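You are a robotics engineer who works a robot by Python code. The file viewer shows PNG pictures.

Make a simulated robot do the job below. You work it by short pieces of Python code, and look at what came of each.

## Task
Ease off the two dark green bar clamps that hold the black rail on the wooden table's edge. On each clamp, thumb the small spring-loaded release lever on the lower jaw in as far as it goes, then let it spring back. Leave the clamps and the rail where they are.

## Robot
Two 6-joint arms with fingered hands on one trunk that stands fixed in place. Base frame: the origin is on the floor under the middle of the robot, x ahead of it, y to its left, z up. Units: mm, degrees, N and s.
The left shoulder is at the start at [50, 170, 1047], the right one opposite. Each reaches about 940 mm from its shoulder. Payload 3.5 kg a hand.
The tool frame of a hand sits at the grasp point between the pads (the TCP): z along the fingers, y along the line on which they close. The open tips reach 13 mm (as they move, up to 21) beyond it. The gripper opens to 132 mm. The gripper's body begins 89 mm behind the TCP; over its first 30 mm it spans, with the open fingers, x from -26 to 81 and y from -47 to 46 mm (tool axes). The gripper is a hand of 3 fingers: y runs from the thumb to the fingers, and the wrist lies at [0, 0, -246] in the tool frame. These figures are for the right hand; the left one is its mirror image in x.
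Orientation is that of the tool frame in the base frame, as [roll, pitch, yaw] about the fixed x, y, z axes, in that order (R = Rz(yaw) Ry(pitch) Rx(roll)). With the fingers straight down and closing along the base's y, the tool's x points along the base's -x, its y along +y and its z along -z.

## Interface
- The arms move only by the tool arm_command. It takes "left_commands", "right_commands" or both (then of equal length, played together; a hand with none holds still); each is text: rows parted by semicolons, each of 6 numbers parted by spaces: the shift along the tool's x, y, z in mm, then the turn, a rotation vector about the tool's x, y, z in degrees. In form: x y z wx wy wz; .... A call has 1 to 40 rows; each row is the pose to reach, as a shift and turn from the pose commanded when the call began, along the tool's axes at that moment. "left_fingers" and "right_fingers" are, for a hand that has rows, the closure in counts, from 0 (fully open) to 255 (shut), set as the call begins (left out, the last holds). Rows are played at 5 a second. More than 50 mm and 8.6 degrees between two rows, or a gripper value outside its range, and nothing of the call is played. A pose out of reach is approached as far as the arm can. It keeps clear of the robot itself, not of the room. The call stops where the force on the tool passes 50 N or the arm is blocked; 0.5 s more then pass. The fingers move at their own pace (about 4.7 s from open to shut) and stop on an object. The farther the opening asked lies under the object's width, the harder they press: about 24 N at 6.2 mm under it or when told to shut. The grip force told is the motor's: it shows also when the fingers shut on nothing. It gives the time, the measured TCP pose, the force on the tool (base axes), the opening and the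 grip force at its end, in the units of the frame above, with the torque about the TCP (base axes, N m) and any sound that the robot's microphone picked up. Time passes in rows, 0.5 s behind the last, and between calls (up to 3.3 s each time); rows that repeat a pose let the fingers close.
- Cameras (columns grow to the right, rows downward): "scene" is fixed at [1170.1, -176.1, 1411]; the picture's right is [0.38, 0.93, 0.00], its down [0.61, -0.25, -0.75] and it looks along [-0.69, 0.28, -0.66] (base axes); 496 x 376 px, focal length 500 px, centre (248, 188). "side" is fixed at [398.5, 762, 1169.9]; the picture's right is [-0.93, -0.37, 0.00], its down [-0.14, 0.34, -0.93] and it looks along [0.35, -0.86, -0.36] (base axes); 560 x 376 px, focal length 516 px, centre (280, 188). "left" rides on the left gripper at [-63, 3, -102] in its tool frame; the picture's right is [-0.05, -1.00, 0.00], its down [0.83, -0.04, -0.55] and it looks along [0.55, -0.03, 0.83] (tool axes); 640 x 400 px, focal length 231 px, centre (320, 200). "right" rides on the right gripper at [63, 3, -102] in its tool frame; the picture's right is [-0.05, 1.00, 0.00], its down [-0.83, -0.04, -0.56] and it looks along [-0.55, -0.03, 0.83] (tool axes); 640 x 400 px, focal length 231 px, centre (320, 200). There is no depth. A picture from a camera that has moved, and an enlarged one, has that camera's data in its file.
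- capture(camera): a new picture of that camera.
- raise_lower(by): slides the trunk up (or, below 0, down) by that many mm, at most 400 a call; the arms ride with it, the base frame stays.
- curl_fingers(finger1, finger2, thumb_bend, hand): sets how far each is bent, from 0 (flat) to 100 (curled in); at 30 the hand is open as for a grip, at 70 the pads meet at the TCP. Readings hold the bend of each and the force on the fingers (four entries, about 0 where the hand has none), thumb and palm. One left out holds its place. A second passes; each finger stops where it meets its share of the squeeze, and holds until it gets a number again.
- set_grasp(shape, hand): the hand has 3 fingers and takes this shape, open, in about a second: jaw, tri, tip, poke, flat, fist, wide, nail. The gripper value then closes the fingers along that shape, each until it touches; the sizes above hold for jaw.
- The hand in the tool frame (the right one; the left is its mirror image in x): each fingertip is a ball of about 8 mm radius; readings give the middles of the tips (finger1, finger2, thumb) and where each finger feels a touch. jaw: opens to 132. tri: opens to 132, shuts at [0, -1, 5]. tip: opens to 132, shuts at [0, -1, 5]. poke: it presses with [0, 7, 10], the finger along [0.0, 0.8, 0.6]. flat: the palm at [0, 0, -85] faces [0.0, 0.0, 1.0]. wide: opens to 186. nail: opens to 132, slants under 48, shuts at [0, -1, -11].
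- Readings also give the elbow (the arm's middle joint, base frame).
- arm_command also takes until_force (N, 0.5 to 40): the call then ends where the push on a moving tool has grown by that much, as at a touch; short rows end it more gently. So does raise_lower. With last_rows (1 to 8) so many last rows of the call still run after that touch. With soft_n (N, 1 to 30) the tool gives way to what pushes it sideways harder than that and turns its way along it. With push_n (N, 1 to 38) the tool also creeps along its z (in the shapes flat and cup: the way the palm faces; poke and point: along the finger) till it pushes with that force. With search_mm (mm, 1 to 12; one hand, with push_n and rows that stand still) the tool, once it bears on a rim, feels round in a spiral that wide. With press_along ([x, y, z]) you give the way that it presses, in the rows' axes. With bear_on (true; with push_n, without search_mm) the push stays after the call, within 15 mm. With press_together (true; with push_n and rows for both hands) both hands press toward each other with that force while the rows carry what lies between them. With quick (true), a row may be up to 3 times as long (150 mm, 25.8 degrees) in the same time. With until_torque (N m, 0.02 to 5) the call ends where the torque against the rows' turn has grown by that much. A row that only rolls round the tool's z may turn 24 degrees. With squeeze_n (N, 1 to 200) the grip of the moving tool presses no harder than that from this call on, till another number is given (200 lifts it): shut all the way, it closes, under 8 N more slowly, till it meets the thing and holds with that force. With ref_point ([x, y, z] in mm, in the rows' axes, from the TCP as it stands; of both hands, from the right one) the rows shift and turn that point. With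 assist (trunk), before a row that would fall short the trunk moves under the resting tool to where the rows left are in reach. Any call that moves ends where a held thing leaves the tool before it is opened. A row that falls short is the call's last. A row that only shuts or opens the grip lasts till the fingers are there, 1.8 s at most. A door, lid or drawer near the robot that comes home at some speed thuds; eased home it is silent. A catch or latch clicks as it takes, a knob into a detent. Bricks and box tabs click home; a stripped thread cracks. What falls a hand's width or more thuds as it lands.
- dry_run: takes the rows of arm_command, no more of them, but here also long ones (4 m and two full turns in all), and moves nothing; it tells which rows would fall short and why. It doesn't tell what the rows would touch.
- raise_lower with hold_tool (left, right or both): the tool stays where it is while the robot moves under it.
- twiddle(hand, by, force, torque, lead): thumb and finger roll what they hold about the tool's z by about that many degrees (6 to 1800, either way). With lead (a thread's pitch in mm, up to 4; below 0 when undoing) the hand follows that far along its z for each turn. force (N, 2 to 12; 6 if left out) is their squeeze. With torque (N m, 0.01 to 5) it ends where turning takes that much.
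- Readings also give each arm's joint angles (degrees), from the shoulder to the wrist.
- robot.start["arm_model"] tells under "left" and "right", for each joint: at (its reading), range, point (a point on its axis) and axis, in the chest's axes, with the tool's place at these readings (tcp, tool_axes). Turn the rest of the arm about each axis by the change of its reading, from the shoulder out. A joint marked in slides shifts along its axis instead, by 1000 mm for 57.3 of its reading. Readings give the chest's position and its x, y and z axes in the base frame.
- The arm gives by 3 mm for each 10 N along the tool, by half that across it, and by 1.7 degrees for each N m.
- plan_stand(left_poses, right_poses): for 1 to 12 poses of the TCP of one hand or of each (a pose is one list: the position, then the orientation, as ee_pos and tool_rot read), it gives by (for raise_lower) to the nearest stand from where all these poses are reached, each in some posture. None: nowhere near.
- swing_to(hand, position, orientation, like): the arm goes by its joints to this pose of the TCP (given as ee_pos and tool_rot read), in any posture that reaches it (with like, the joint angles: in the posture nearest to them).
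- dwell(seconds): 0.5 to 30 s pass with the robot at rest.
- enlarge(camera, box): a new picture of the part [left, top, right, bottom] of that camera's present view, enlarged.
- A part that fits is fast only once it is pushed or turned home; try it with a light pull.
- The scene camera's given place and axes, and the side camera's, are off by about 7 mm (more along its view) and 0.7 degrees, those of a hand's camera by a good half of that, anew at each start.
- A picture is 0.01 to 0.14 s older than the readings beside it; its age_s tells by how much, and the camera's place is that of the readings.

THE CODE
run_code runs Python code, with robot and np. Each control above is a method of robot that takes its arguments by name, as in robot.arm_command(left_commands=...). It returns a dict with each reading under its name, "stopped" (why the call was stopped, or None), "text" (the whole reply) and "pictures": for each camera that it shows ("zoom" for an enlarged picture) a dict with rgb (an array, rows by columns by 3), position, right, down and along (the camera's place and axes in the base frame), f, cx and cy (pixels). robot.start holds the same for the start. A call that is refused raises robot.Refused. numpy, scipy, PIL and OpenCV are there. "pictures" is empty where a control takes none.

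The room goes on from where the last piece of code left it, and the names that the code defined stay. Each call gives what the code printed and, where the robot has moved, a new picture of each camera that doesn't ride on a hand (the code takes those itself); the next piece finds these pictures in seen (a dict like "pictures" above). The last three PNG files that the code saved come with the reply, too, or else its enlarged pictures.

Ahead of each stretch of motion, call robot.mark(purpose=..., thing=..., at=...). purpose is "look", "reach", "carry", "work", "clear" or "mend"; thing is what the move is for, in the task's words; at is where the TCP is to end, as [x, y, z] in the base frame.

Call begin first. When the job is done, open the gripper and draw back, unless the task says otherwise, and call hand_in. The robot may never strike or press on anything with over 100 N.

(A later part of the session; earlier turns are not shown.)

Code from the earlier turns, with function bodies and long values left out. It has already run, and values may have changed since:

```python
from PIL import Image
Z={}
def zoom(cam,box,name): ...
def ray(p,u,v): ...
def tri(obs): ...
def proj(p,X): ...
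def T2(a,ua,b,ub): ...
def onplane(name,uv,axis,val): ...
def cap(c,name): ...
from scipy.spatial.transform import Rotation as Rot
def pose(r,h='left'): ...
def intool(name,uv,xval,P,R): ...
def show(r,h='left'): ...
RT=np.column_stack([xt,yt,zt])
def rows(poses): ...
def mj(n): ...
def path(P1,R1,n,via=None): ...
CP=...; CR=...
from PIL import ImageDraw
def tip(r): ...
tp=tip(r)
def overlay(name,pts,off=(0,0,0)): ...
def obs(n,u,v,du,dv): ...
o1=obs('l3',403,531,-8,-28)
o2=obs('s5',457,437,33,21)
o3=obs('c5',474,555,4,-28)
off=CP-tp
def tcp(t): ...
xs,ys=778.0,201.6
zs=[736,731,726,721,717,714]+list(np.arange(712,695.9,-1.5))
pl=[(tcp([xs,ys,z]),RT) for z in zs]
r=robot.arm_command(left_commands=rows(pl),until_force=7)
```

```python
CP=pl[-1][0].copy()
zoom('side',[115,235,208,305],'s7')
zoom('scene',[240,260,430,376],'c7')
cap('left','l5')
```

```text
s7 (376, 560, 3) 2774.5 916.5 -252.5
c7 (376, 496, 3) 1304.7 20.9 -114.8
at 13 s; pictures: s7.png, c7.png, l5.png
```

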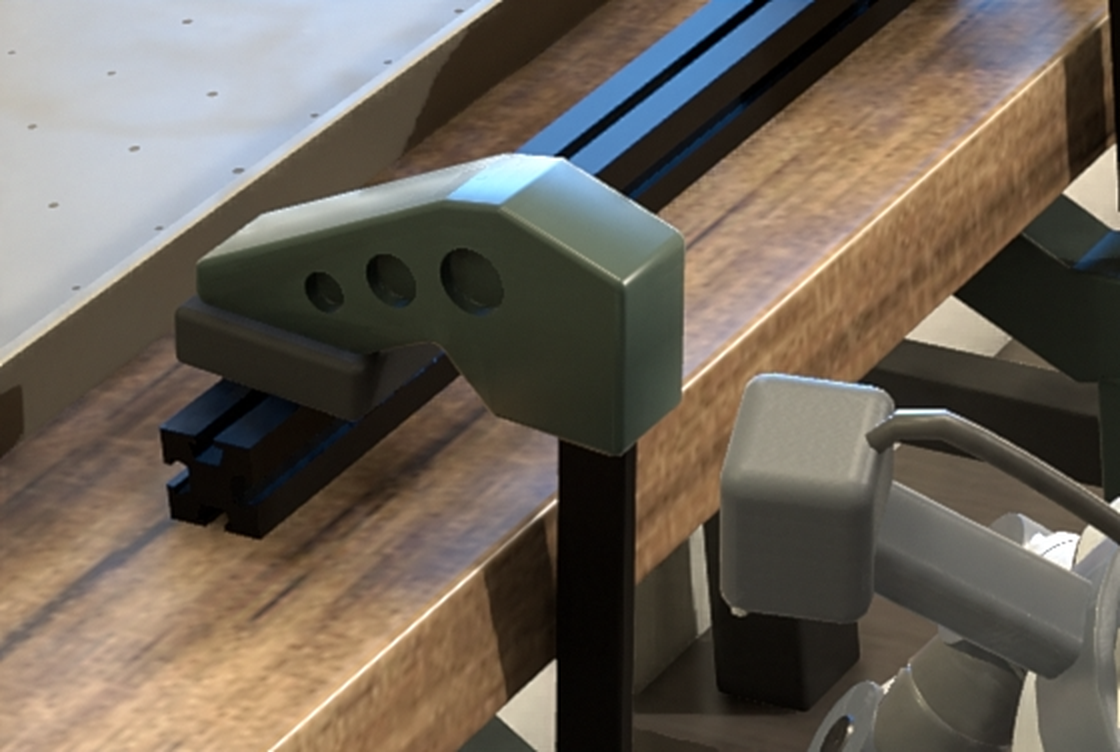

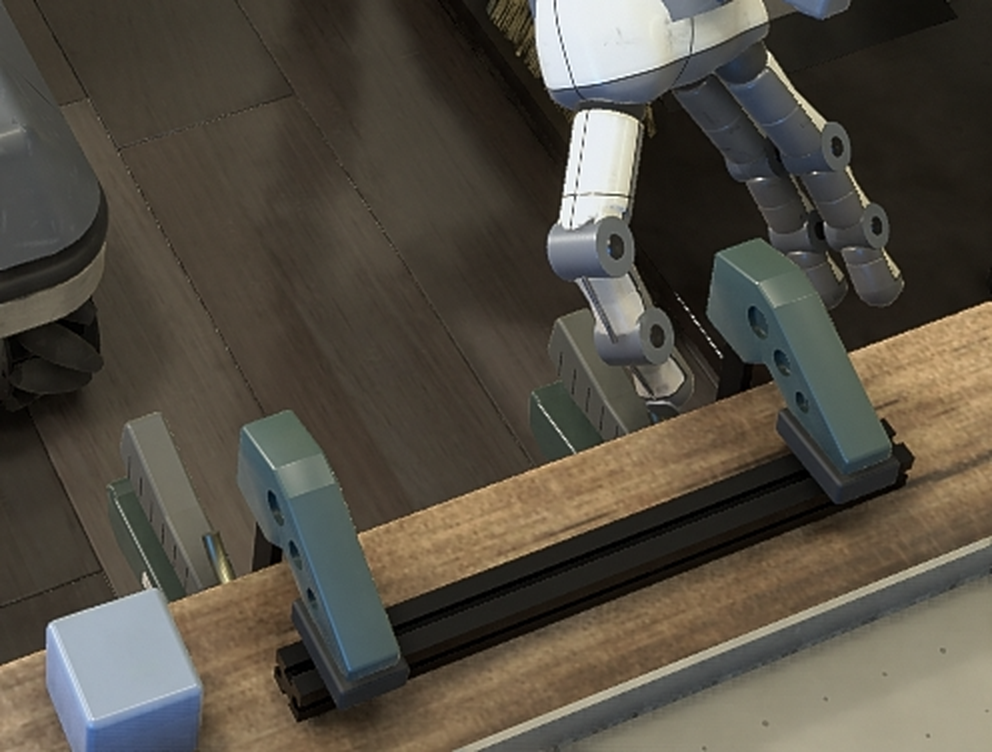

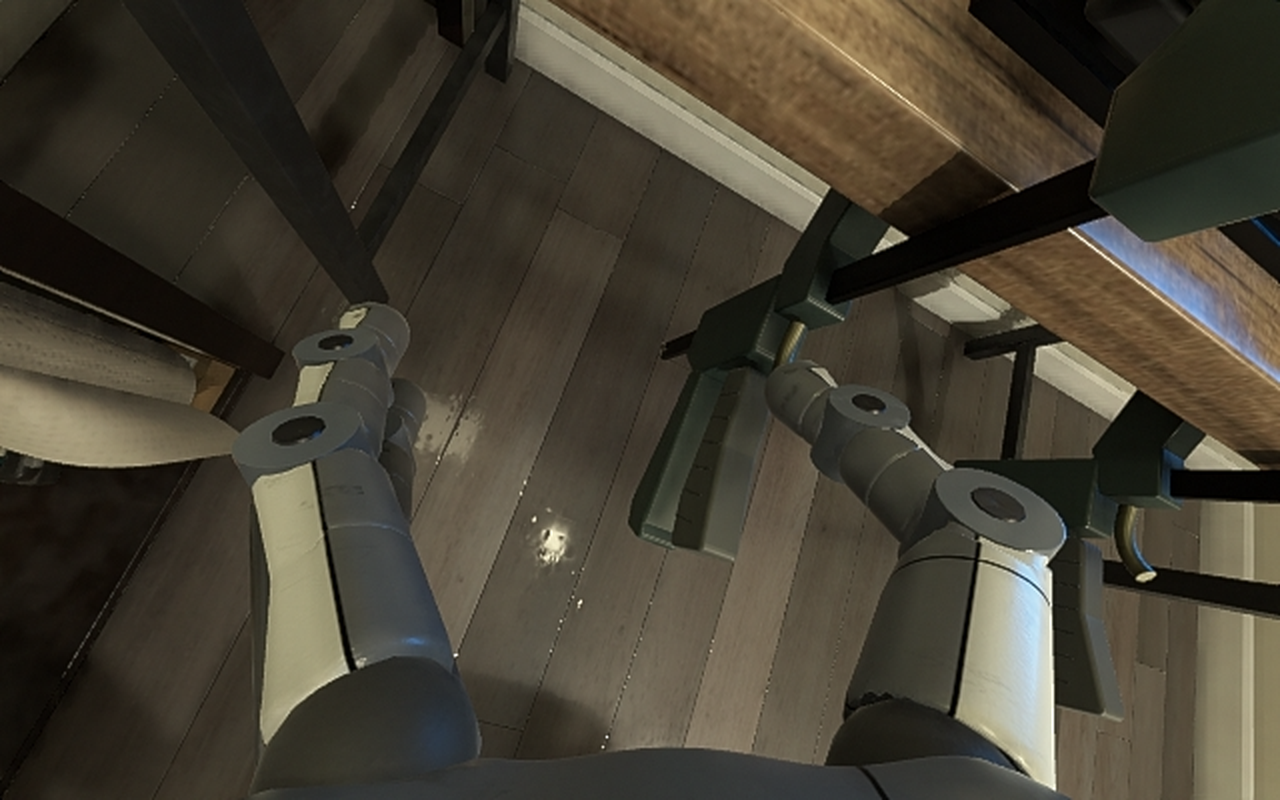

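```python
print('head +y',T2('s3',(588,244),'c1',(735,123)), T2('s7',(623,283),'c6',(710,116)))
print('head -y',T2('s3',(648,196),'c1',(638,158)), T2('s7',(681,234),'c6',(611,150)))
print('handle -y',T2('s1',(909,597),'c1',(170,343)), T2('s6',(845,670),'c6',(200,461)))
for n,a,ua,b,ub,y in [('headtop','s3',(588,244),'s7',(623,283),207),('headbot','s3',(600,422),'s7',(620,455),207),
  ('hole1','s3',(443,261),'s7',(472,281),208),('hole3','s3',(302,290),'s7',(324,292),208),
  ('pad far top','s3',(165,325),'s7',(179,309),211),('pad far bot','s3',(167,375),'s7',(178,360),211),('pad near bot','s3',(347,417),'s7',(355,421),211),
  ('jawtop','s1',(334,213),'s6',(307,250),207),('jawback','s1',(228,186),'s6',(205,211),207),('bodytop','s1',(422,347),'s6',(383,387),208),('bodybotback','s1',(293,615),'s6',(224,630),208),('bodybot','s1',(415,657),'s6',(342,680),208),
  ('root','s1',(378,254),'s6',(347,292),198.7),('tip','s1',(523,259),'s6',(497,324),198.7)]:
    A=onplane(a,ua,1,y);B=onplane(b,ub,1,y); print(n,A,B,(B-A).round(1))
print('rail end',T2('s3',(252,452),'c7',(886,421)),T2('s3',(161,433),'c7',(912,456)))
for uv in [(252,452),(161,433),(259,537),(171,517)]: print('rail',onplane('s3',uv,1,222))
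for uv in [(550,505),(275,748),(1100,20)]: print('table top edge',onplane('s3',uv,2,752))
for uv in [(520,692),(945,298)]: print('table low edge',onplane('s3',uv,0,822))
```

```text
head +y (array([804.8, 205.3, 799.3]), [0.5, 0.5]) (array([799.6, 205.8, 794.5]), [0.3, 0.3])
head -y (array([804.9, 190.4, 799.2]), [0.6, 0.6]) (array([799.7, 190.7, 794.5]), [0.7, 0.7])
handle -y (array([716.9, 191. , 648.5]), [0.6, 0.6]) (array([728.5, 192. , 631.7]), [0.7, 0.7])
headtop [804.3 207.  800.1] [799.2 207.  795.2] [-5.1  0.  -4.9]
headbot [805.  207.  772.2] [802.2 207.  767.5] [-2.8  0.  -4.7]
hole1 [827.8 208.  793.1] [823.3 208.  790.9] [-4.5  0.  -2.2]
hole3 [852.4 208.  783.4] [848.6 208.  783.9] [-3.8  0.   0.5]
pad far top [874.5 211.  774.7] [871.7 211.  777.8] [-2.8  0.   3.1]
pad far bot [875.3 211.  766.4] [873.  211.  769.3] [-2.3  0.   2.9]
pad near bot [844.6 211.  766.4] [843.3 211.  766. ] [-1.3  0.  -0.4]
jawtop [805.1 207.  706.8] [810.8 207.  698.5] [ 5.7  0.  -8.3]
jawback [824.4 207.  706.7] [829.3 207.  700.9] [ 4.9  0.  -5.8]
bodytop [790.3 208.  686.7] [798.2 208.  677.1] [ 7.9  0.  -9.6]
bodybotback [819.5 208.  627.1] [833.4 208.  619.9] [13.9  0.  -7.2]
bodybot [796.7 208.  625.7] [811.2 208.  616.7] [14.5  0.  -9. ]
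root [803.6 198.7 694.2] [810.1 198.7 685.4] [ 6.5  0.  -8.8]
tip [776.9 198.7 700.3] [782.6 198.7 686.8] [  5.7   0.  -13.5]
rail end (array([852.4, 220.6, 764.5]), [1.1, 1.1]) (array([866.1, 220.9, 764.8]), [2.2, 2.2])
rail [852.7 222.  765.1]
rail [868.1 222.  764.6]
rail [853.2 222.  751.2]
rail [868.2 222.  751. ]
table top edge [819.4 200.7 752. ]
table top edge [818.7 264.8 752. ]
table top edge [821.2  38.1 752. ]
table low edge [822.  208.3 725.1]
table low edge [822.   90.2 726.5]
at 13 s; pictures: none, as the robot has not moved
```

```python
def go(pl,**kw):
    global CP,CR
    r=robot.arm_command(left_commands=rows(pl),**kw)
    if r['stopped'] is None: CP,CR=np.array(pl[-1][0],float),pl[-1][1].copy()
    else: CP,CR=pose(r)
    show(r); print('thumb',tip(r).round(1))
    return r
P1=CP+[-6,0,28]
robot.mark(purpose='clear',thing='release lever of the left bar clamp',at=[float(v) for v in P1.round()])
r=go(path(P1,RT,8,via=[CP+[0,0,14]]))
zoom('side',[115,235,208,305],'s9')
zoom('side',[145,290,238,366],'s8')
zoom('scene',[325,270,410,330],'c8')
zoom('left',[280,120,480,300],'l8')
```

```text
stopped None
clock: 15.3
left_ee_pos: [757.2, 242.6, 715.4]
left_tool_rot: [-157.0, 39.8, -146.6]
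left_ft_force: [-0.1, 0.5, 0.5]
left_wrist_torque: [-0.06, -0.02, -0.02]
left_finger_gap: 98.1
left_finger_force: 0.0
left_shape: fingers
left_bend: [30.0, 30.0, 46.0]
left_finger forces: [0.1, 0.1, 0.0, 0.0, 0.0, 0.0]
left_fingertips: [[-12.8, 74.3, 5.0], [12.3, 74.1, 5.3], [0.0, -39.0, 0.3]]
left_joint angles: [7.9, 73.9, 0.0, 7.9, 11.5, -29.6, 99.4]
left_elbow: [486.1, 229.7, 921.8]
left joints allow a turn about the tool's z of: [270.0, -70.0]
trunk travel left (down, up): [-532.0, 178.0]
chest position: [0.2, 1.0, 1045.3]
thumb [769.  207.3 726.9]
s9 (376, 560, 3) 2774.5 916.5 -252.5
s8 (376, 560, 3) 2555.4 717.8 -504.6
c8 (376, 496, 3) 2916.5 -449.3 -465.6
l8 (400, 640, 3) 514.0 186.7 177.8
at 15 s; pictures: scene, side, s8.png, c8.png, l8.png
```

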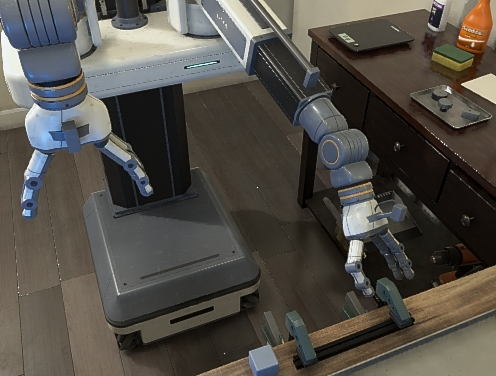

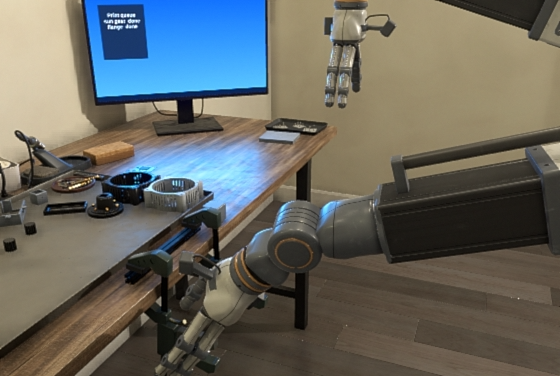

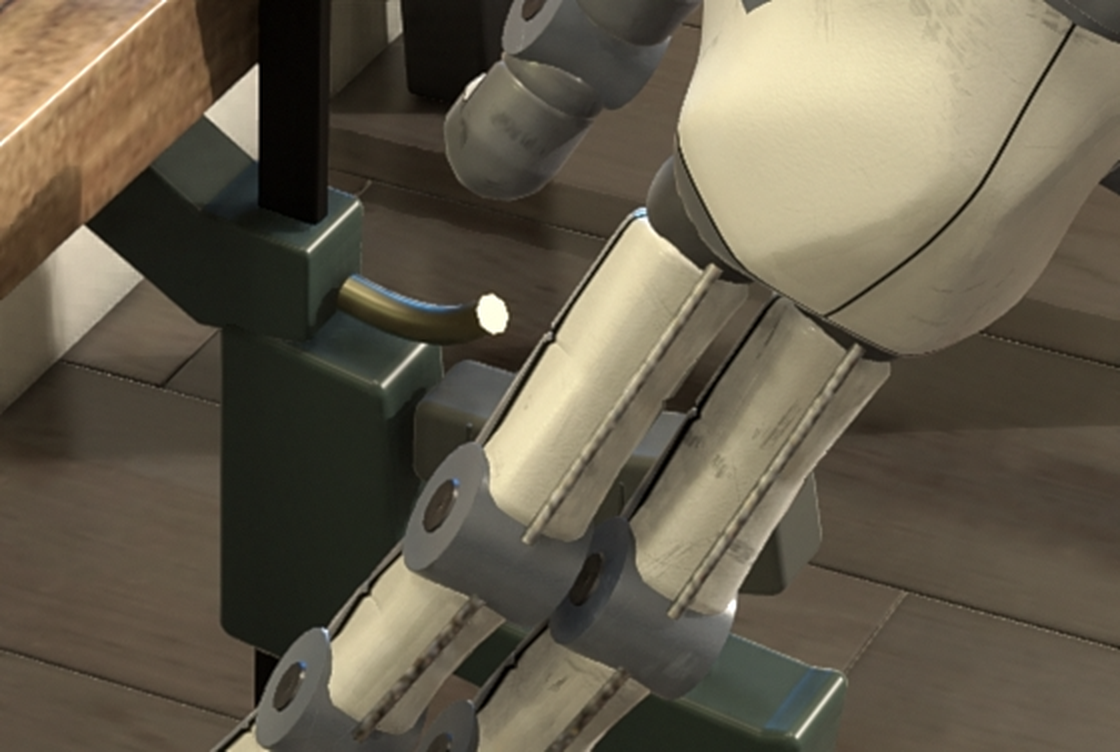

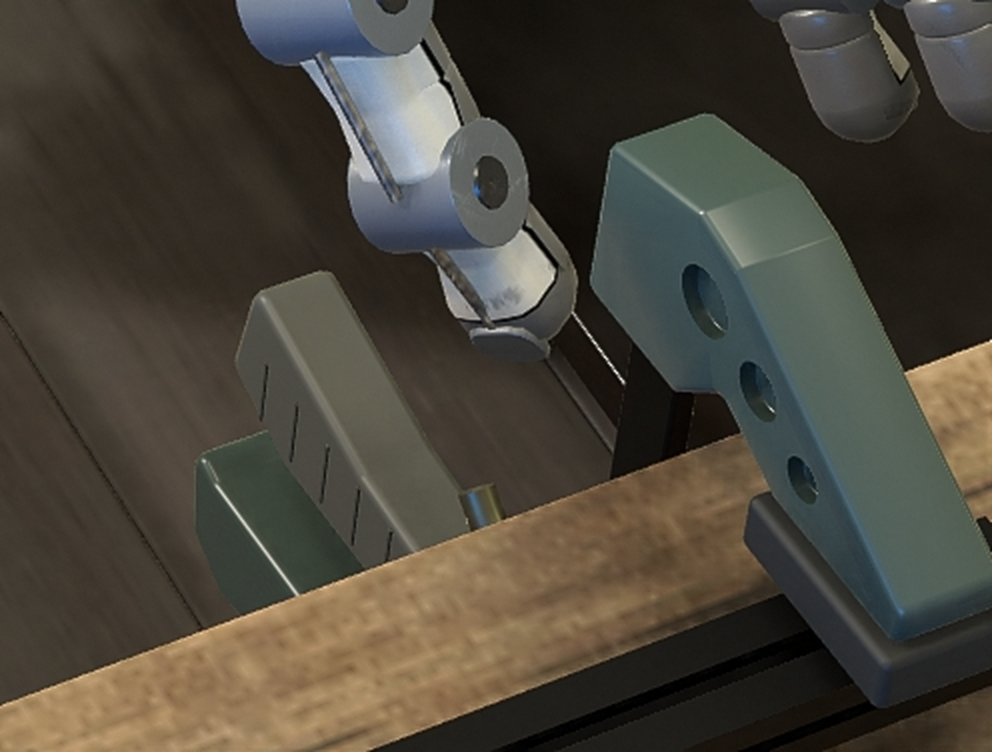

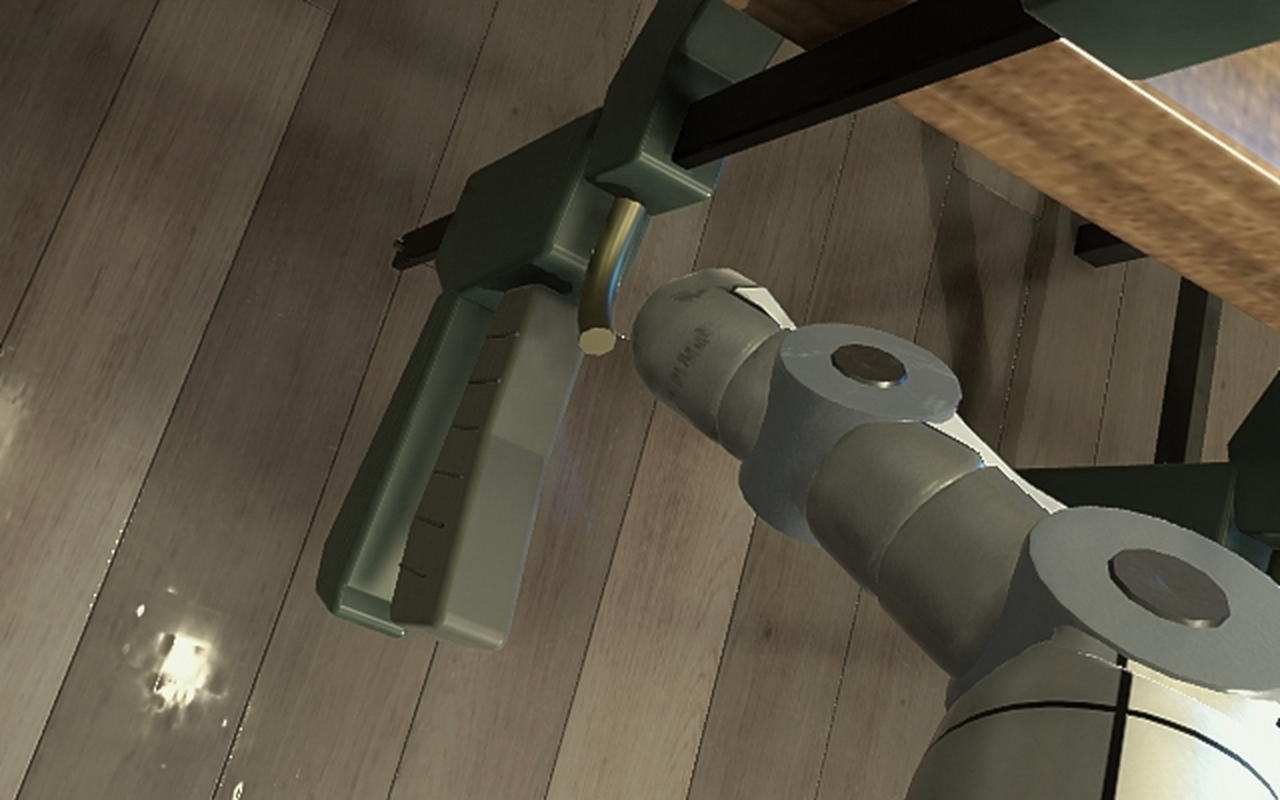

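```python
def mk(base,f,cx,cy):
    p=dict(Z[base]); p.update(f=f,cx=cx,cy=cy); return p
sa=mk('s1',2258.3,651.6,-358.5); ca=mk('c1',2609.5,-375.9,-349.8)
Pm=np.array([761.2,240.8,728.4]);Rm=Rot.from_euler('xyz',[-156.9,39.6,-146.6],degrees=True).as_matrix()
COR=np.array([-5,2.8,0])
def shift(p):
    p=dict(p); p['position']=p['position']+COR; return p
for n,o in [('tDIP',[(sa,486,93),(ca,510,272)]),('fDIP',[(sa,272,637),(ca,929,87)])]:
    X,e=tri([(shift(p),u/2,v/2) for p,u,v in o]); print(n,(Rm.T@(X-Pm)).round(1),e)
for n,o in [('tPIP',[(shift(ca),420,91),(Z['l2'],993,495)]),('fPIP',[(shift(sa),398,529),(Z['l2'],296,423)])]:
    X,e=tri([(p,u/2,v/2) for p,u,v in o]); print(n,(Rm.T@(X-Pm)).round(1),e)
Z['sa']=shift(sa)
print('fPIP',intool('sa',(398,529),-22.5,Pm,Rm),'fDIP',intool('sa',(272,637),-21.5,Pm,Rm))
print('L tip now',T2('s8',(492,313),'c8',(477,489)))
print('L handle -y',T2('s8',(843,671),'c8',(203,460)))
print('L trig',onplane('c8',(260,293),2,677.5),onplane('c8',(327,273),2,677.5))
Rt=np.array([776.3,40.1,702.9])
for n,uv,dy in [('h root top',(482,500),8),('h root bot',(478,560),8.5),('h low',(800,691),8.5),('h end bot',(860,672),8),('h end top',(862,594),8),('body bot',(432,611),10),('body chamf',(474,556),10),('trig end bot',(840,450),6),('trig end top',(817,334),6)]:
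    print(n,(onplane('s2',uv,1,Rt[1]+dy)-Rt).round(1))
# forward kinematics
AM=robot.start['arm_model']['left']
def fk(q):
    p=np.array(AM['tcp']);R=np.array(AM['tool_axes']).T
    for i in range(6,-1,-1):
        d=q[i]-AM['at'][i];a=np.array(AM['axis'][i]);c=np.array(AM['point'][i])
        if not a.any(): continue
        if AM['slides'][i]: p=p+a*d*1000/57.3
        else:
            M=Rot.from_rotvec(a*np.radians(d)).as_matrix();p=c+M@(p-c);R=M@R
    A=np.array(r['chest axes']).T
    return np.array(r['chest position'])+A@p,A@R
from scipy.optimize import least_squares
def ik(P,R,q0):
    idx=[0,1,3,4,5,6]
    def f(x):
        q=np.zeros(7);q[idx]=x;p,M=fk(q)
        return np.r_[p-P,200*Rot.from_matrix(M.T@R).as_rotvec()]
    s=least_squares(f,np.array(q0,float)[idx]);q=np.zeros(7);q[idx]=s.x;return q
print(fk(r['left_joint angles'])[0],r['left_ee_pos'])
def pinchR(pitch_down,yaw):
    return Rot.from_euler('y',pitch_down,degrees=True).as_matrix()@Rot.from_euler('z',yaw,degrees=True).as_matrix()@np.column_stack([[0,-1,0],[0,0,-1],[1,0,0]])
for yaw in (0,5,7,9): print(yaw,ik(np.array([784,202,660.]),pinchR(0,yaw),[0,52,0,10,12,38,170]).round(1))
print(ik(np.array([773,43,672.]),pinchR(5,0),[0,52,0,10,12,38,170]).round(1))
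```

```text
tDIP [ -9.9 -50.5 -17.3] [0.3, 0.3]
fDIP [-19.   59.7 -13.8] [0.8, 0.8]
tPIP [ -9.2 -58.5 -48.1] [1.0, 1.0]
fPIP [-17.8  55.5 -44.6] [0.6, 0.6]
fPIP [-22.5  62.2 -53.1] fDIP [-21.5  63.1 -17.8]
L tip now (array([782., 200., 690.]), [0.4, 0.4])
L handle -y (array([728.6, 192.4, 631.8]), [0.7, 0.7])
L trig [731.7 194.7 677.5] [732.4 206.2 677.5]
h root top [  8.8   8.  -50.3]
h root bot [  9.8   8.5 -62.2]
h low [-50.    8.5 -73.1]
h end bot [-60.8   8.  -67. ]
h end top [-61.3   8.  -51.6]
body bot [ 18.3  10.  -73.5]
body chamf [  9.7  10.  -60.4]
trig end bot [-56.8   6.  -26.3]
trig end top [-53.    6.   -5.3]
[754.36458013 244.21014131 717.20842232] [757.2, 242.6, 715.4]
0 [  3.7  51.8   0.   11.7  -5.9  38.4 184.6]
5 [  1.1  51.8   0.   11.7   6.2  38.4 175.1]
7 [1.000e-01 5.180e+01 0.000e+00 1.170e+01 1.100e+01 3.870e+01 1.714e+02]
9 [ -0.9  51.9   0.   11.7  15.7  39.2 167.7]
[-14.9  54.6   0.   10.8  27.8  33.4 157.6]
at 15 s; pictures: none, as the robot has not moved
```

```python
from matplotlib.path import Path as MP
```

```text
Traceback (most recent call last):
  File "code20", line 1, in <module>
    from matplotlib.path import Path as MP
ModuleNotFoundError: No module named 'matplotlib'
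at 15 s; pictures: none, as the robot has not moved
```

```python
import cv2
# clamp outline relative to the lever tip (x toward table, z up), half width
PARTS={'handle':([(9,-50),(10,-62),(-50,-73),(-61,-67),(-62,-50)],9),
'trigger':([(9,-16),(-19,-14),(-53,-5),(-57,-26),(-40,-32),(9,-31)],7.5),
'body':([(13,-13),(43,-13),(43,-74),(18,-74),(9,-61)],11),
'jaw':([(28,7),(48,7),(75,25),(80,15),(46,-12),(28,-12)],9),
'lever':([(2,2.5),(10,-3),(27,-3),(27,-9.5),(9,-9),(-2,-2.5)],3),
'bar':([(31,75),(42,75),(42,-170),(31,-170)],3),
'head':([(27,101),(46,108),(100,85),(100,66),(27,72)],11)}
def cdist(X,tipL,tilt):
    a=np.radians(tilt);d=X-tipL
    u=d[0]*np.cos(a)+d[2]*np.sin(a);w=-d[0]*np.sin(a)+d[2]*np.cos(a)
    best=(1e9,'')
    for n,(poly,hw) in PARTS.items():
        e=max(0,-cv2.pointPolygonTest(np.array(poly,np.float32),(float(u),float(w)),True))
        best=min(best,(float(np.hypot(e,max(0,abs(d[1])-hw))),n))
    return best
def hand_spheres(h):
    S=[]
    for x,s,n in((-12,1,'f1'),(12,1,'f2'),(0,-1,'th')):
        pts=[np.array(p,float) for p in[(x,s*h,5),(x,s*np.interp(h,[30,53,75],[42,60,71]),-16),(x,s*56,-47),(x,s*28,-94)]]
        for a,b,rr in zip(pts,pts[1:],(9,11,12)):
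            for t in (0,.33,.66):S.append((a+(b-a)*t,rr,n))
    for y in(-20,20):S.append((np.array([0,y,-113.]),30,'body'))
    S.append((np.array([-68,3,-108.]),22,'cam'));S.append((np.array([0,0,-180.]),40,'wrist'));S.append((np.array([0,0,-246.]),50,'wrist'))
    return S
TL=np.array([777,202.7,689.8]);TR=np.array([771.4,43.0,702.9]);tiltL=6.7;tiltR=0
def clear(P,R,h):
    best=(1e9,)
    for p,rr,n in hand_spheres(h):
        X=P+R@p
        for nm,t,ti in(('L',TL,tiltL),('R',TR,tiltR)):
            d,k=cdist(X,t,ti);best=min(best,(round(d-rr,1),n,nm,k))
        d=np.hypot(max(0,814-X[0]),max(0,X[2]-753,724-X[2]));best=min(best,(round(float(d-rr),1),n,'table',''))
    return best
def jpath(P1,R1,n,via,q0,q1g):
    qa=ik(CP,CR,q0);qb=ik(P1,R1,q1g);out=[];q=qa.copy()
    for (P,_),s in zip(path(P1,R1,n,via),mj(n)):
        q[4:]=qa[4:]+(qb[4:]-qa[4:])*min(1,s*1.0)
        def f(x):
            q[[0,1,3]]=x;return fk(q)[0]-P
        x=least_squares(f,q[[0,1,3]].copy()).x;q[[0,1,3]]=x
        out.append((P,Rot.from_matrix(fk(q)[1]).as_matrix(),q.copy()))
    return out
RL=pinchR(1,8.5);PL=np.array([779.,201.6,655.])
jp=jpath(PL,RL,22,[np.array([705,262,680.]),np.array([700,205,640.])],r['left_joint angles'],[0,52,0,10,12,38,170])
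for P,R,q in jp: print(P.round(),q.round(),clear(P,R,61),clear(P,R,75))
pl=[(P,R) for P,R,q in jp[:-1]]+[(PL,RL)]
print(robot.dry_run(left_commands=rows(pl))['text'])
```

```text
[755. 244. 714.] [  8.  74.   0.   8.  11. -29. 100.] (19.7, 'th', 'L', 'bar') (23.1, 'th', 'L', 'bar')
[752. 245. 712.] [  8.  73.   0.   8.  11. -28. 101.] (20.8, 'th', 'L', 'bar') (23.1, 'th', 'L', 'bar')
[748. 246. 709.] [  8.  72.   0.   8.  11. -26. 103.] (22.8, 'th', 'L', 'bar') (23.3, 'th', 'L', 'bar')
[744. 247. 705.] [  8.  71.   0.   7.  12. -23. 106.] (25.0, 'th', 'L', 'lever') (24.3, 'th', 'L', 'bar')
[738. 247. 701.] [  8.  70.   0.   7.  12. -20. 109.] (24.1, 'th', 'L', 'lever') (26.2, 'th', 'L', 'bar')
[733. 247. 695.] [  8.  68.   0.   6.  12. -17. 112.] (23.7, 'th', 'L', 'lever') (28.8, 'th', 'L', 'bar')
[728. 246. 690.] [  7.  67.   0.   6.  12. -13. 116.] (23.9, 'th', 'L', 'lever') (28.1, 'th', 'L', 'lever')
[723. 243. 683.] [  7.  65.   0.   6.  12.  -9. 120.] (24.3, 'th', 'L', 'lever') (27.7, 'th', 'L', 'lever')
[720. 240. 677.] [  6.  63.   0.   6.  13.  -5. 125.] (24.9, 'th', 'L', 'lever') (27.7, 'th', 'L', 'lever')
[719. 236. 672.] [  6.  61.   0.   6.  13.  -0. 129.] (25.2, 'th', 'L', 'lever') (27.8, 'th', 'L', 'lever')
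[719. 231. 666.] [  5.  59.   0.   6.  13.   5. 134.] (24.9, 'th', 'L', 'trigger') (27.8, 'th', 'L', 'lever')
[721. 226. 661.] [  4.  57.   0.   6.  13.   9. 139.] (23.8, 'th', 'L', 'trigger') (27.5, 'th', 'L', 'lever')
[724. 220. 658.] [  3.  56.   0.   7.  14.  14. 143.] (22.4, 'th', 'L', 'lever') (26.9, 'th', 'L', 'lever')
[729. 216. 655.] [  2.  55.   0.   7.  14.  18. 148.] (17.6, 'f2', 'L', 'handle') (26.0, 'th', 'L', 'lever')
[736. 211. 653.] [  2.  54.   0.   8.  14.  22. 152.] (13.9, 'f2', 'L', 'handle') (25.0, 'th', 'L', 'lever')
[744. 208. 652.] [  1.  53.   0.   9.  14.  26. 156.] (12.4, 'f2', 'L', 'handle') (20.5, 'f2', 'L', 'handle')
[752. 205. 652.] [  0.  52.   0.   9.  14.  29. 159.] (12.1, 'f2', 'L', 'handle') (15.5, 'f2', 'L', 'handle')
[760. 204. 652.] [ -0.  52.   0.  10.  15.  33. 162.] (8.2, 'f1', 'L', 'handle') (10.1, 'f2', 'L', 'handle')
[768. 203. 653.] [ -0.  52.   0.  11.  15.  35. 165.] (5.2, 'f1', 'L', 'handle') (5.2, 'f1', 'L', 'handle')
[774. 202. 654.] [ -1.  52.   0.  11.  15.  37. 167.] (3.0, 'f1', 'L', 'handle') (3.0, 'f1', 'L', 'handle')
[778. 202. 655.] [ -1.  52.   0.  11.  15.  38. 168.] (1.1, 'f1', 'L', 'handle') (1.1, 'f1', 'L', 'handle')
[779. 202. 655.] [ -1.  52.   0.  12.  15.  38. 168.] (-0.2, 'f1', 'L', 'handle') (-0.2, 'f1', 'L', 'handle')
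every row is in reach
left fingertips at the last pose, as now bent (base frame): [[781.0, 214.0, 582.0], [785.0, 190.0, 582.0], [781.0, 201.0, 695.0]]
at 15 s; pictures: scene, side
```

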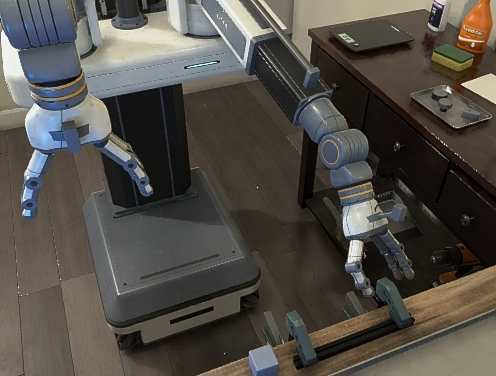

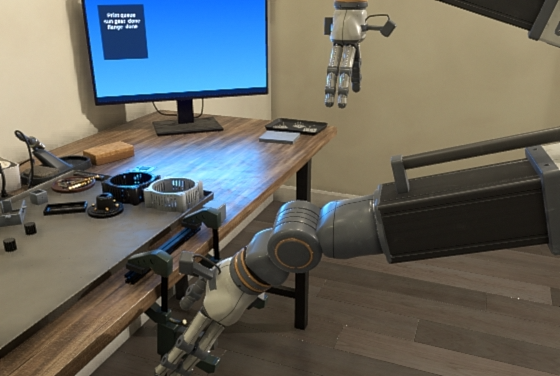

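```python
def hand_spheres(hh):
    S=[]
    for x,s,n,h in((-12,1,'f1',hh[0]),(12,1,'f2',hh[0]),(0,-1,'th',hh[1])):
        pts=[np.array(p,float) for p in[(x,s*h,5),(x,s*np.interp(h,[23,53,75],[34,59,70]),-15),(x,s*np.interp(h,[23,39,50],[46,53,55]),-46),(x,s*28,-94)]]
        for a,b,rr in zip(pts,pts[1:],(9,10.5,12)):
            for t in (0,.2,.4,.6,.8):S.append((a+(b-a)*t,rr,n))
    for y in(-20,20):S.append((np.array([0,y,-113.]),30,'body'))
    S.append((np.array([-68,3,-108.]),22,'cam'));S.append((np.array([0,0,-180.]),40,'wrist'));S.append((np.array([0,0,-246.]),50,'wrist'))
    return S
RL=pinchR(-1,8.5);PL=np.array([777.,201.6,643.])
jp=jpath(PL,RL,20,[np.array([725,258,680.]),np.array([715,205,636.])],r['left_joint angles'],[0,52,0,10,12,38,170])
for P,R,q in jp: print(P.round(),q.round(),clear(P,R,(46,70)),clear(P,R,(60,55)))
pl=[(P,R) for P,R,q in jp[:-1]]+[(PL,RL)]
print(robot.dry_run(left_commands=rows(pl))['text'])
```

```text
[755. 244. 714.] [  8.  73.   0.   8.  11. -29. 100.] (21.0, 'th', 'L', 'bar') (19.8, 'th', 'L', 'bar')
[753. 245. 711.] [  8.  73.   0.   8.  11. -27. 102.] (20.6, 'th', 'L', 'bar') (20.6, 'th', 'L', 'bar')
[750. 245. 708.] [  8.  72.   0.   8.  11. -25. 104.] (20.4, 'th', 'L', 'bar') (22.0, 'th', 'L', 'bar')
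[747. 246. 703.] [  8.  71.   0.   7.  11. -22. 107.] (20.8, 'th', 'L', 'bar') (21.2, 'th', 'L', 'lever')
[743. 246. 698.] [  7.  69.   0.   7.  12. -18. 111.] (21.9, 'th', 'L', 'bar') (19.2, 'th', 'L', 'lever')
[739. 245. 691.] [  7.  67.   0.   7.  12. -14. 115.] (23.4, 'th', 'L', 'lever') (17.4, 'th', 'L', 'lever')
[736. 242. 684.] [  7.  65.   0.   7.  12.  -9. 119.] (21.3, 'th', 'L', 'lever') (15.9, 'th', 'L', 'lever')
[733. 239. 677.] [  6.  63.   0.   7.  12.  -4. 124.] (19.6, 'th', 'L', 'lever') (14.8, 'th', 'L', 'lever')
[732. 234. 670.] [  5.  61.   0.   7.  12.   1. 129.] (18.3, 'th', 'L', 'lever') (14.1, 'th', 'L', 'lever')
[732. 229. 663.] [  4.  59.   0.   7.  13.   6. 135.] (17.3, 'th', 'L', 'lever') (13.5, 'th', 'L', 'lever')
[733. 224. 657.] [  4.  57.   0.   7.  13.  12. 140.] (14.1, 'f2', 'L', 'handle') (12.3, 'th', 'L', 'lever')
[736. 219. 652.] [  3.  55.   0.   8.  13.  17. 145.] (7.1, 'f2', 'L', 'handle') (10.6, 'th', 'L', 'lever')
[741. 214. 648.] [  2.  54.   0.   8.  13.  22. 150.] (3.1, 'f2', 'L', 'handle') (8.5, 'th', 'L', 'lever')
[746. 210. 645.] [  1.  53.   0.   9.  13.  26. 155.] (5.7, 'f2', 'L', 'handle') (5.9, 'th', 'L', 'lever')
[753. 206. 643.] [  1.  52.   0.  10.  13.  31. 159.] (9.6, 'f2', 'L', 'handle') (2.9, 'th', 'L', 'lever')
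[760. 204. 642.] [  0.  51.   0.  10.  14.  34. 162.] (9.7, 'f1', 'L', 'handle') (-0.3, 'th', 'L', 'lever')
[766. 203. 642.] [ -0.  50.   0.  11.  14.  38. 165.] (7.3, 'th', 'L', 'trigger') (-3.1, 'th', 'L', 'lever')
[772. 202. 643.] [ -0.  50.   0.  12.  14.  40. 168.] (4.1, 'th', 'L', 'trigger') (-4.0, 'th', 'L', 'lever')
[776. 202. 643.] [ -1.  50.   0.  12.  14.  41. 169.] (2.2, 'th', 'L', 'trigger') (-3.4, 'th', 'L', 'lever')
[777. 202. 643.] [ -1.  50.   0.  12.  14.  42. 170.] (1.6, 'th', 'L', 'trigger') (-3.0, 'th', 'L', 'lever')
every row is in reach
left fingertips at the last pose, as now bent (base frame): [[782.0, 214.0, 570.0], [786.0, 190.0, 570.0], [778.0, 201.0, 683.0]]
at 15 s; pictures: scene, side
```

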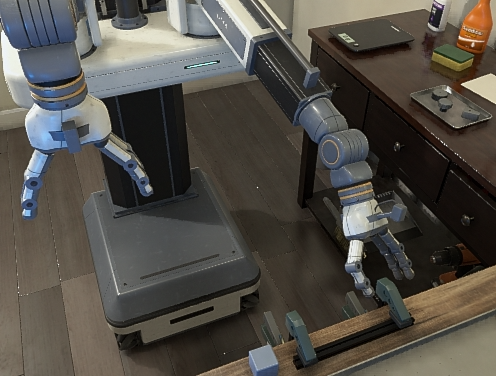

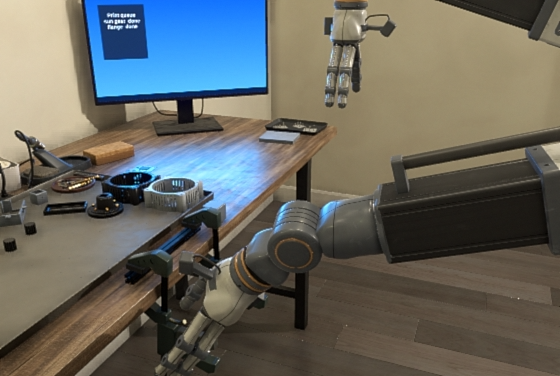

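```python
RL=pinchR(-1,8.5);PL0=np.array([762.,202.2,644.])
jp=jpath(PL0,RL,19,[np.array([725,258,682.]),np.array([715,206,638.])],r['left_joint angles'],[0,52,0,10,12,38,170])
print(min(clear(P,R,(51,70)) for P,R,q in jp), jp[-1][2].round(1))
pl=[(P,R) for P,R,q in jp[:-1]]+[(PL0,RL)]
dr=robot.dry_run(left_commands=rows(pl))['text'];print(dr)
assert dr.startswith('every row')
robot.mark(purpose='reach',thing='release lever and handle of the left bar clamp',at=[float(v) for v in PL0.round()])
r=robot.curl_fingers(finger1=44,finger2=44,thumb_bend=33,hand='left')
print(r['left_fingertips'])
r=go(pl)
cap('left','l9')
zoom('side',[135,285,270,376],'s10')
zoom('scene',[315,255,410,330],'c10')
```

```text
(8.1, 'f2', 'L', 'handle') [ -0.6  49.1   0.   11.5  13.5  42.7 170. ]
left hand would fall short: row 17, 18, 19 (row 17: the arm would meet the robot's body; short by 3.0 mm and 2.0 degrees; the last pose is in reach with the trunk moved by -50.0 mm; with assist the robot looks for a place from which the rows are in reach)
left fingertips at the last pose, as now bent (base frame): [[767.0, 214.0, 571.0], [771.0, 190.0, 571.0], [763.0, 202.0, 684.0]]
Traceback (most recent call last):
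  File "code23", line 6, in <module>
    assert dr.startswith('every row')
           ~~~~~~~~~~~~~^^^^^^^^^^^^^
AssertionError
at 15 s; pictures: scene, side
```

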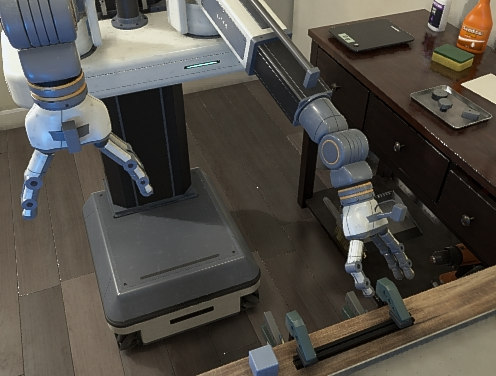

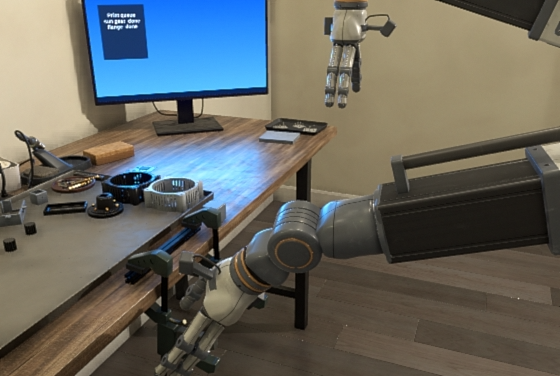

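```python
robot.mark(purpose='reach',thing='release lever and handle of the left bar clamp',at=[float(v) for v in PL0.round()])
r=robot.curl_fingers(finger1=44,finger2=44,thumb_bend=33,hand='left')
print(r['left_fingertips'])
r=robot.raise_lower(by=-90,hold_tool='left'); show(r)
print(CP,r['right_ee_pos'])
CP,CR=pose(r)
jp=jpath(PL0,RL,19,[np.array([725,258,682.]),np.array([715,206,638.])],r['left_joint angles'],[0,58,0,10,15,32,166])
print(min(clear(P,R,(51,70)) for P,R,q in jp), jp[-1][2].round(1))
pl=[(P,R) for P,R,q in jp[:-1]]+[(PL0,RL)]
dr=robot.dry_run(left_commands=rows(pl))['text'];print(dr)
if dr.startswith('every row') and r['stopped'] is None and r['left_fingertips'][2][1]<-52:
    r=go(pl)
cap('left','l9')
zoom('side',[135,285,270,376],'s10')
zoom('scene',[315,255,410,330],'c10')
```

```text
[[-12.1, 56.3, 6.1], [12.2, 56.1, 5.6], [0.6, -66.8, 4.7]]
stopped None
clock: 18.6
left_ee_pos: [756.9, 243.0, 716.7]
left_tool_rot: [-157.0, 39.8, -146.7]
left_ft_force: [0.1, 0.5, 0.0]
left_wrist_torque: [-0.01, 0.03, -0.05]
left_finger_gap: 107.7
left_finger_force: 0.0
left_shape: fingers
left_bend: [44.0, 44.0, 34.0]
left_finger forces: [0.0, 0.1, 0.0, 0.0, 0.1, 0.0]
left_fingertips: [[-12.4, 50.4, 6.0], [11.9, 51.5, 5.4], [0.3, -71.7, 4.4]]
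left_joint angles: [7.9, 83.1, 0.0, 6.9, 9.1, -38.7, 102.2]
left_elbow: [484.0, 226.4, 903.4]
trunk travel left (down, up): [-442.0, 268.0]
chest position: [1.0, -1.0, 956.7]
[755.82126869 243.43358788 714.27537242] [642.4, -189.5, 885.0]
(8.0, 'f2', 'L', 'handle') [ -0.4  55.9   0.    8.4  15.2  36.1 167.6]
every row is in reach
left fingertips at the last pose, as now bent (base frame): [[766.0, 215.0, 592.0], [769.0, 191.0, 592.0], [764.0, 203.0, 715.0]]
stopped None
clock: 22.8
left_ee_pos: [760.4, 200.7, 644.0]
left_tool_rot: [-88.9, 0.2, -81.6]
left_ft_force: [0.2, -0.1, -0.2]
left_wrist_torque: [0.0, -0.01, 0.02]
left_finger_gap: 107.7
left_finger_force: 0.0
left_shape: fingers
left_bend: [44.0, 44.0, 34.0]
left_finger forces: [0.0, 0.0, 0.1, 0.1, 0.0, 0.1]
left_fingertips: [[-12.4, 50.4, 6.0], [11.9, 51.5, 5.4], [0.3, -71.7, 4.4]]
left_joint angles: [-0.6, 55.9, 0.0, 8.3, 15.4, 36.3, 167.2]
left_elbow: [433.2, 167.2, 695.0]
left joints allow a turn about the tool's z of: [340.0, 0.0]
trunk travel left (down, up): [-442.0, 268.0]
chest position: [1.0, -1.1, 956.7]
thumb [763.5 200.6 715.8]
s10 (376, 560, 3) 2134.2 600.2 -400.8
c10 (376, 496, 3) 2505.7 -326.0 -335.9
at 23 s; pictures: scene, side, l9.png, s10.png, c10.png
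```

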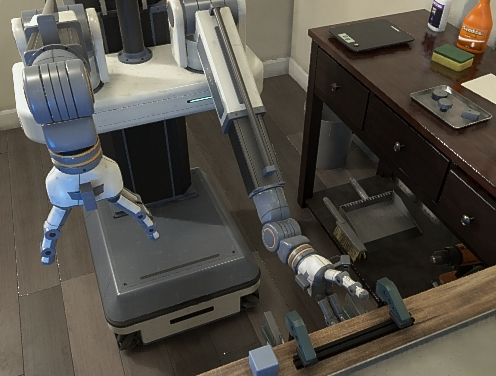

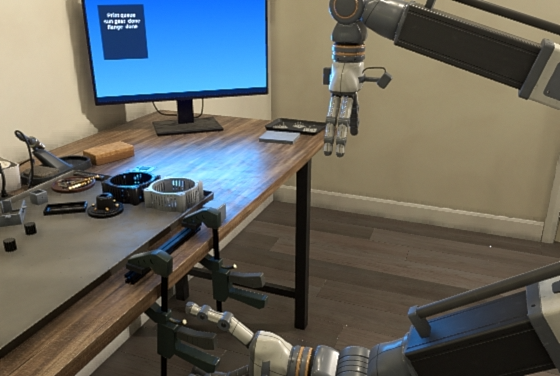

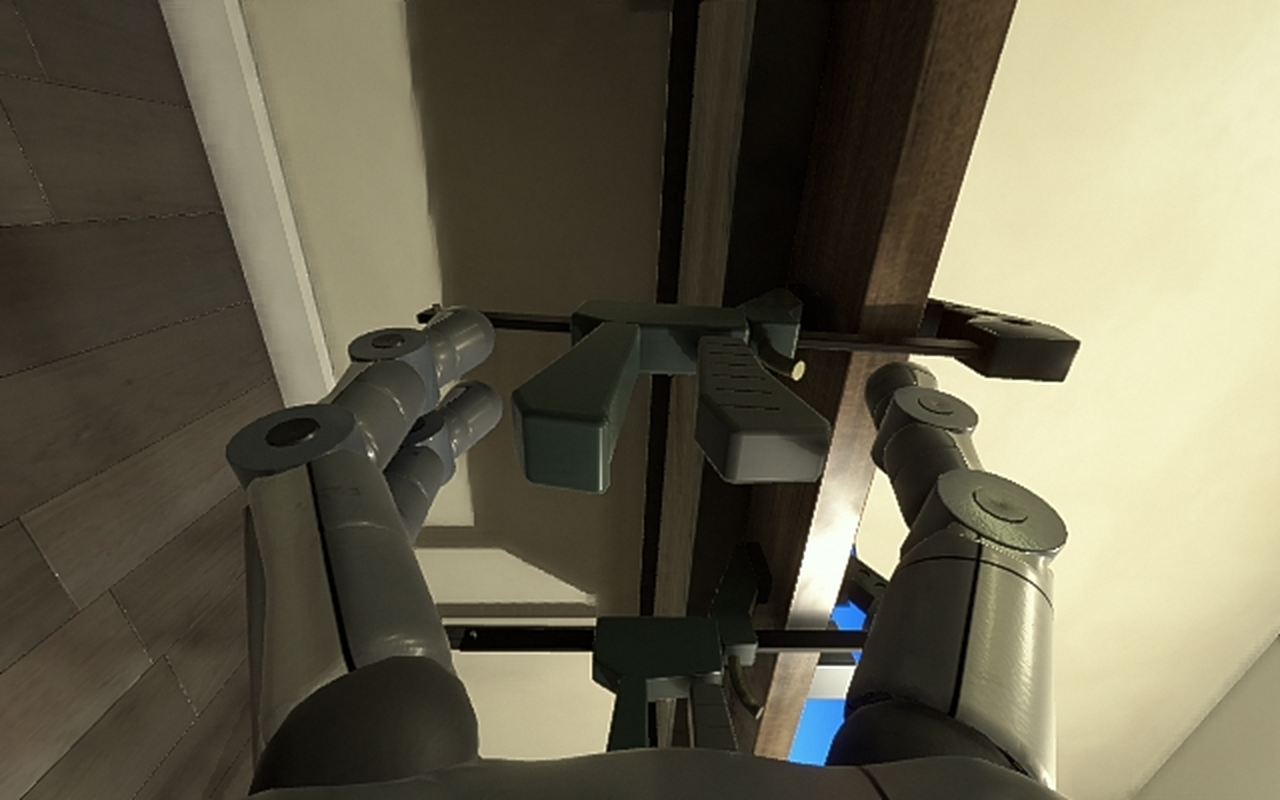

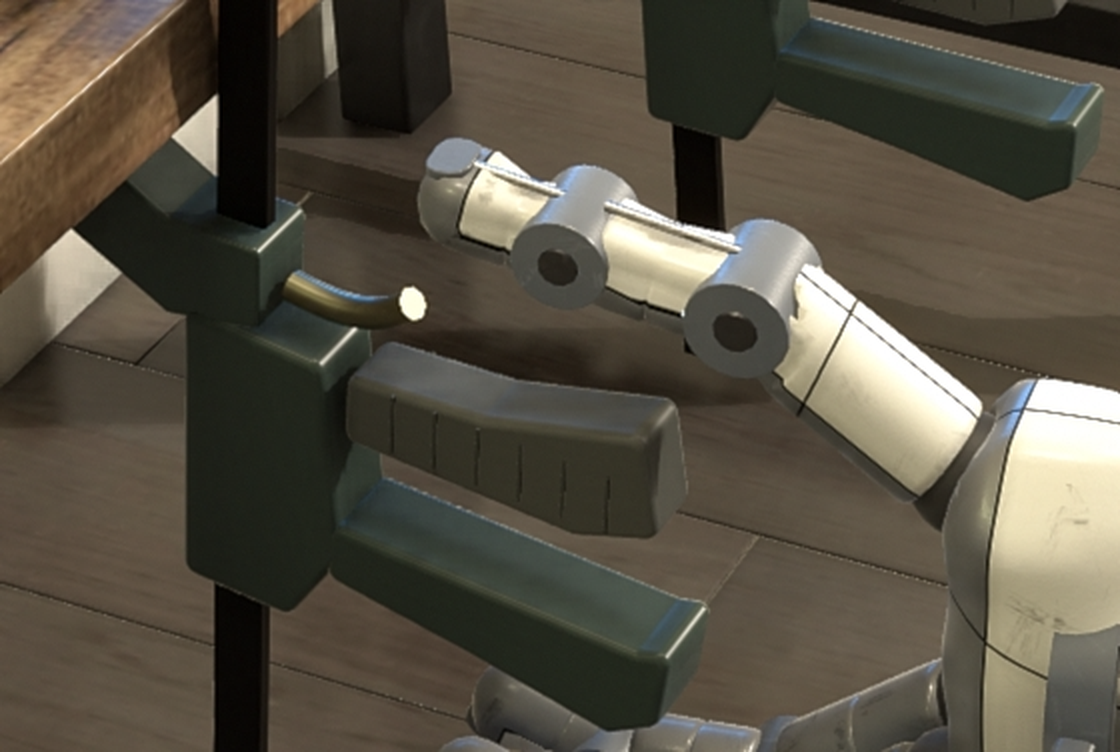

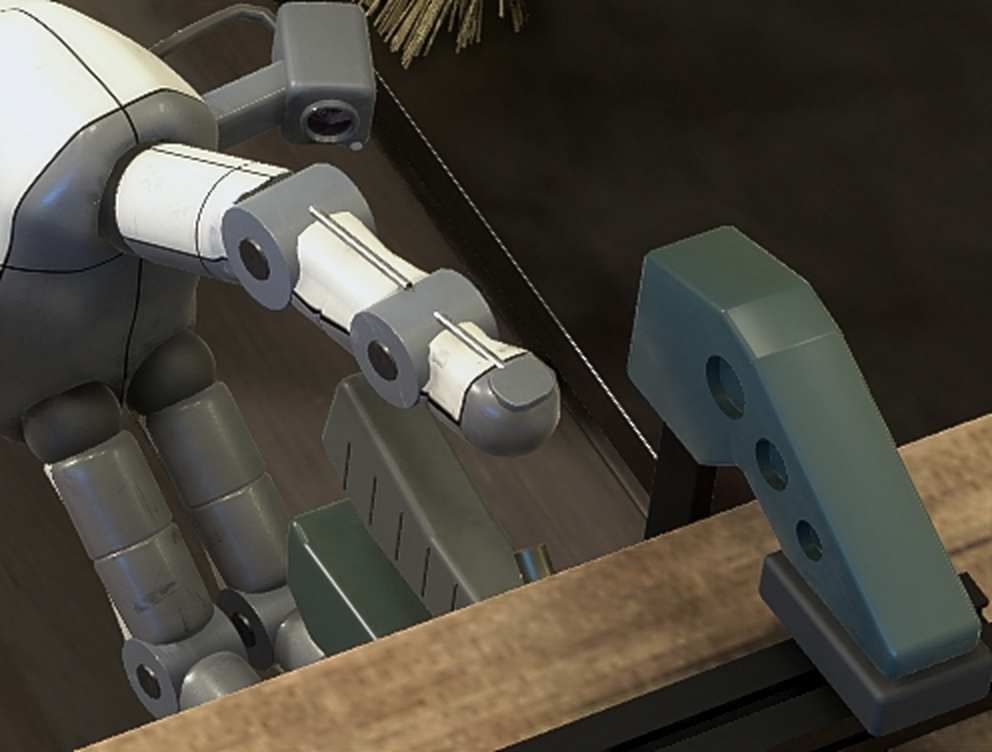

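```python
P,R=pose(r)
tb,e=T2('s10',(463,196),'c10',(510,404)); lt,e2=T2('s10',(411,303),'c10',(531,551))
print('thumb',tb,e,'lever',lt,e2,'cor',tip(r)-tb,'lever robot',lt+tip(r)-tb)
cor=tip(r)-tb
for n in('s10','c10'):
    p=dict(Z[n]);p['position']=p['position']+cor;Z[n+'c']=p
print('tDIP',intool('s10c',(557,267),-10,P,R),intool('c10c',(381,360),10,P,R))
print('tPIP',intool('s10c',(735,331),-11.5,P,R),intool('c10c',(255,258),11.5,P,R))
print('f2PIP',intool('c10c',(149,682),22,P,R),'f1PIP',intool('c10c',(243,626),-2,P,R),intool('l9',(293,428),-22,P,R))
print('lever',intool('l9',(797,364),(R.T@(lt+cor-P))[0],P,R),(R.T@(lt+cor-P)).round(1))
yl=(lt+cor)[1]
for n,uv,dy in [('h root bot',(334,577),8.5),('h low',(620,731),8.5),('h end bot',(660,720),8),('h end top',(667,660),8),('body bot',(288,611),10),('trig end bot',(655,535),6.5),('trig end top',(646,443),6.5),('lever root',(291,286),0),('mid',(360,314),0),('b',(390,311),0)]:
    X=onplane('s10c',uv,1,yl+dy);print(n,X,(R.T@(X-P)).round(1))
print('h end -y',T2('s10c',(705,605),'c10c',(296,523)))
print('trig end -y',T2('s10c',(674,402),'c10c',(340,381)))
zoom('left',[200,120,480,280],'l10')
```

```text
thumb [769.9 199.  715.9] [0.4, 0.4] lever [782.3 200.  689.8] [0.3, 0.3] cor [-6.42927176  1.59694918 -0.13022914] lever robot [775.87072824 201.59694918 689.66977086]
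tDIP [-10.  -67.2 -17.4] [ 10.  -66.5 -17.1]
tPIP [-11.5 -61.  -51.6] [ 11.5 -61.3 -48.7]
f2PIP [ 22.   57.5 -47.7] f1PIP [ -2.   59.1 -49.3] [-22.   50.  -49.4]
lever [  1.2 -46.7  19.7] [  1.2 -45.4  16.3]
h root bot [792.9 210.1 628.2] [-4.5 16.5 33.2]
h low [731.8 210.1 611.4] [-13.4  32.1 -27.5]
h end bot [723.4 209.6 616.3] [-14.1  27.1 -35.8]
h end top [721.1 209.6 630.8] [-14.5  12.5 -37.8]
body bot [803.1 211.6 618.2] [-4.5 26.7 43.3]
trig end bot [723.1 208.1 657.4] [-12.8 -14.  -35.6]
trig end top [723.9 208.1 677.6] [-12.8 -34.2 -34.4]
lever root [802.8 201.6 686.1] [  5.2 -41.3  42.9]
mid [787.8 201.6 683.9] [  3.  -39.4  28. ]
b [781.1 201.6 686.4] [  2.  -42.   21.4]
h end -y (array([722. , 194.5, 631.3]), [0.7, 0.7])
trig end -y (array([725.1, 195.6, 677.4]), [0.2, 0.2])
l10 (400, 640, 3) 528.7 274.3 200.0
at 23 s; pictures: l10.png
```

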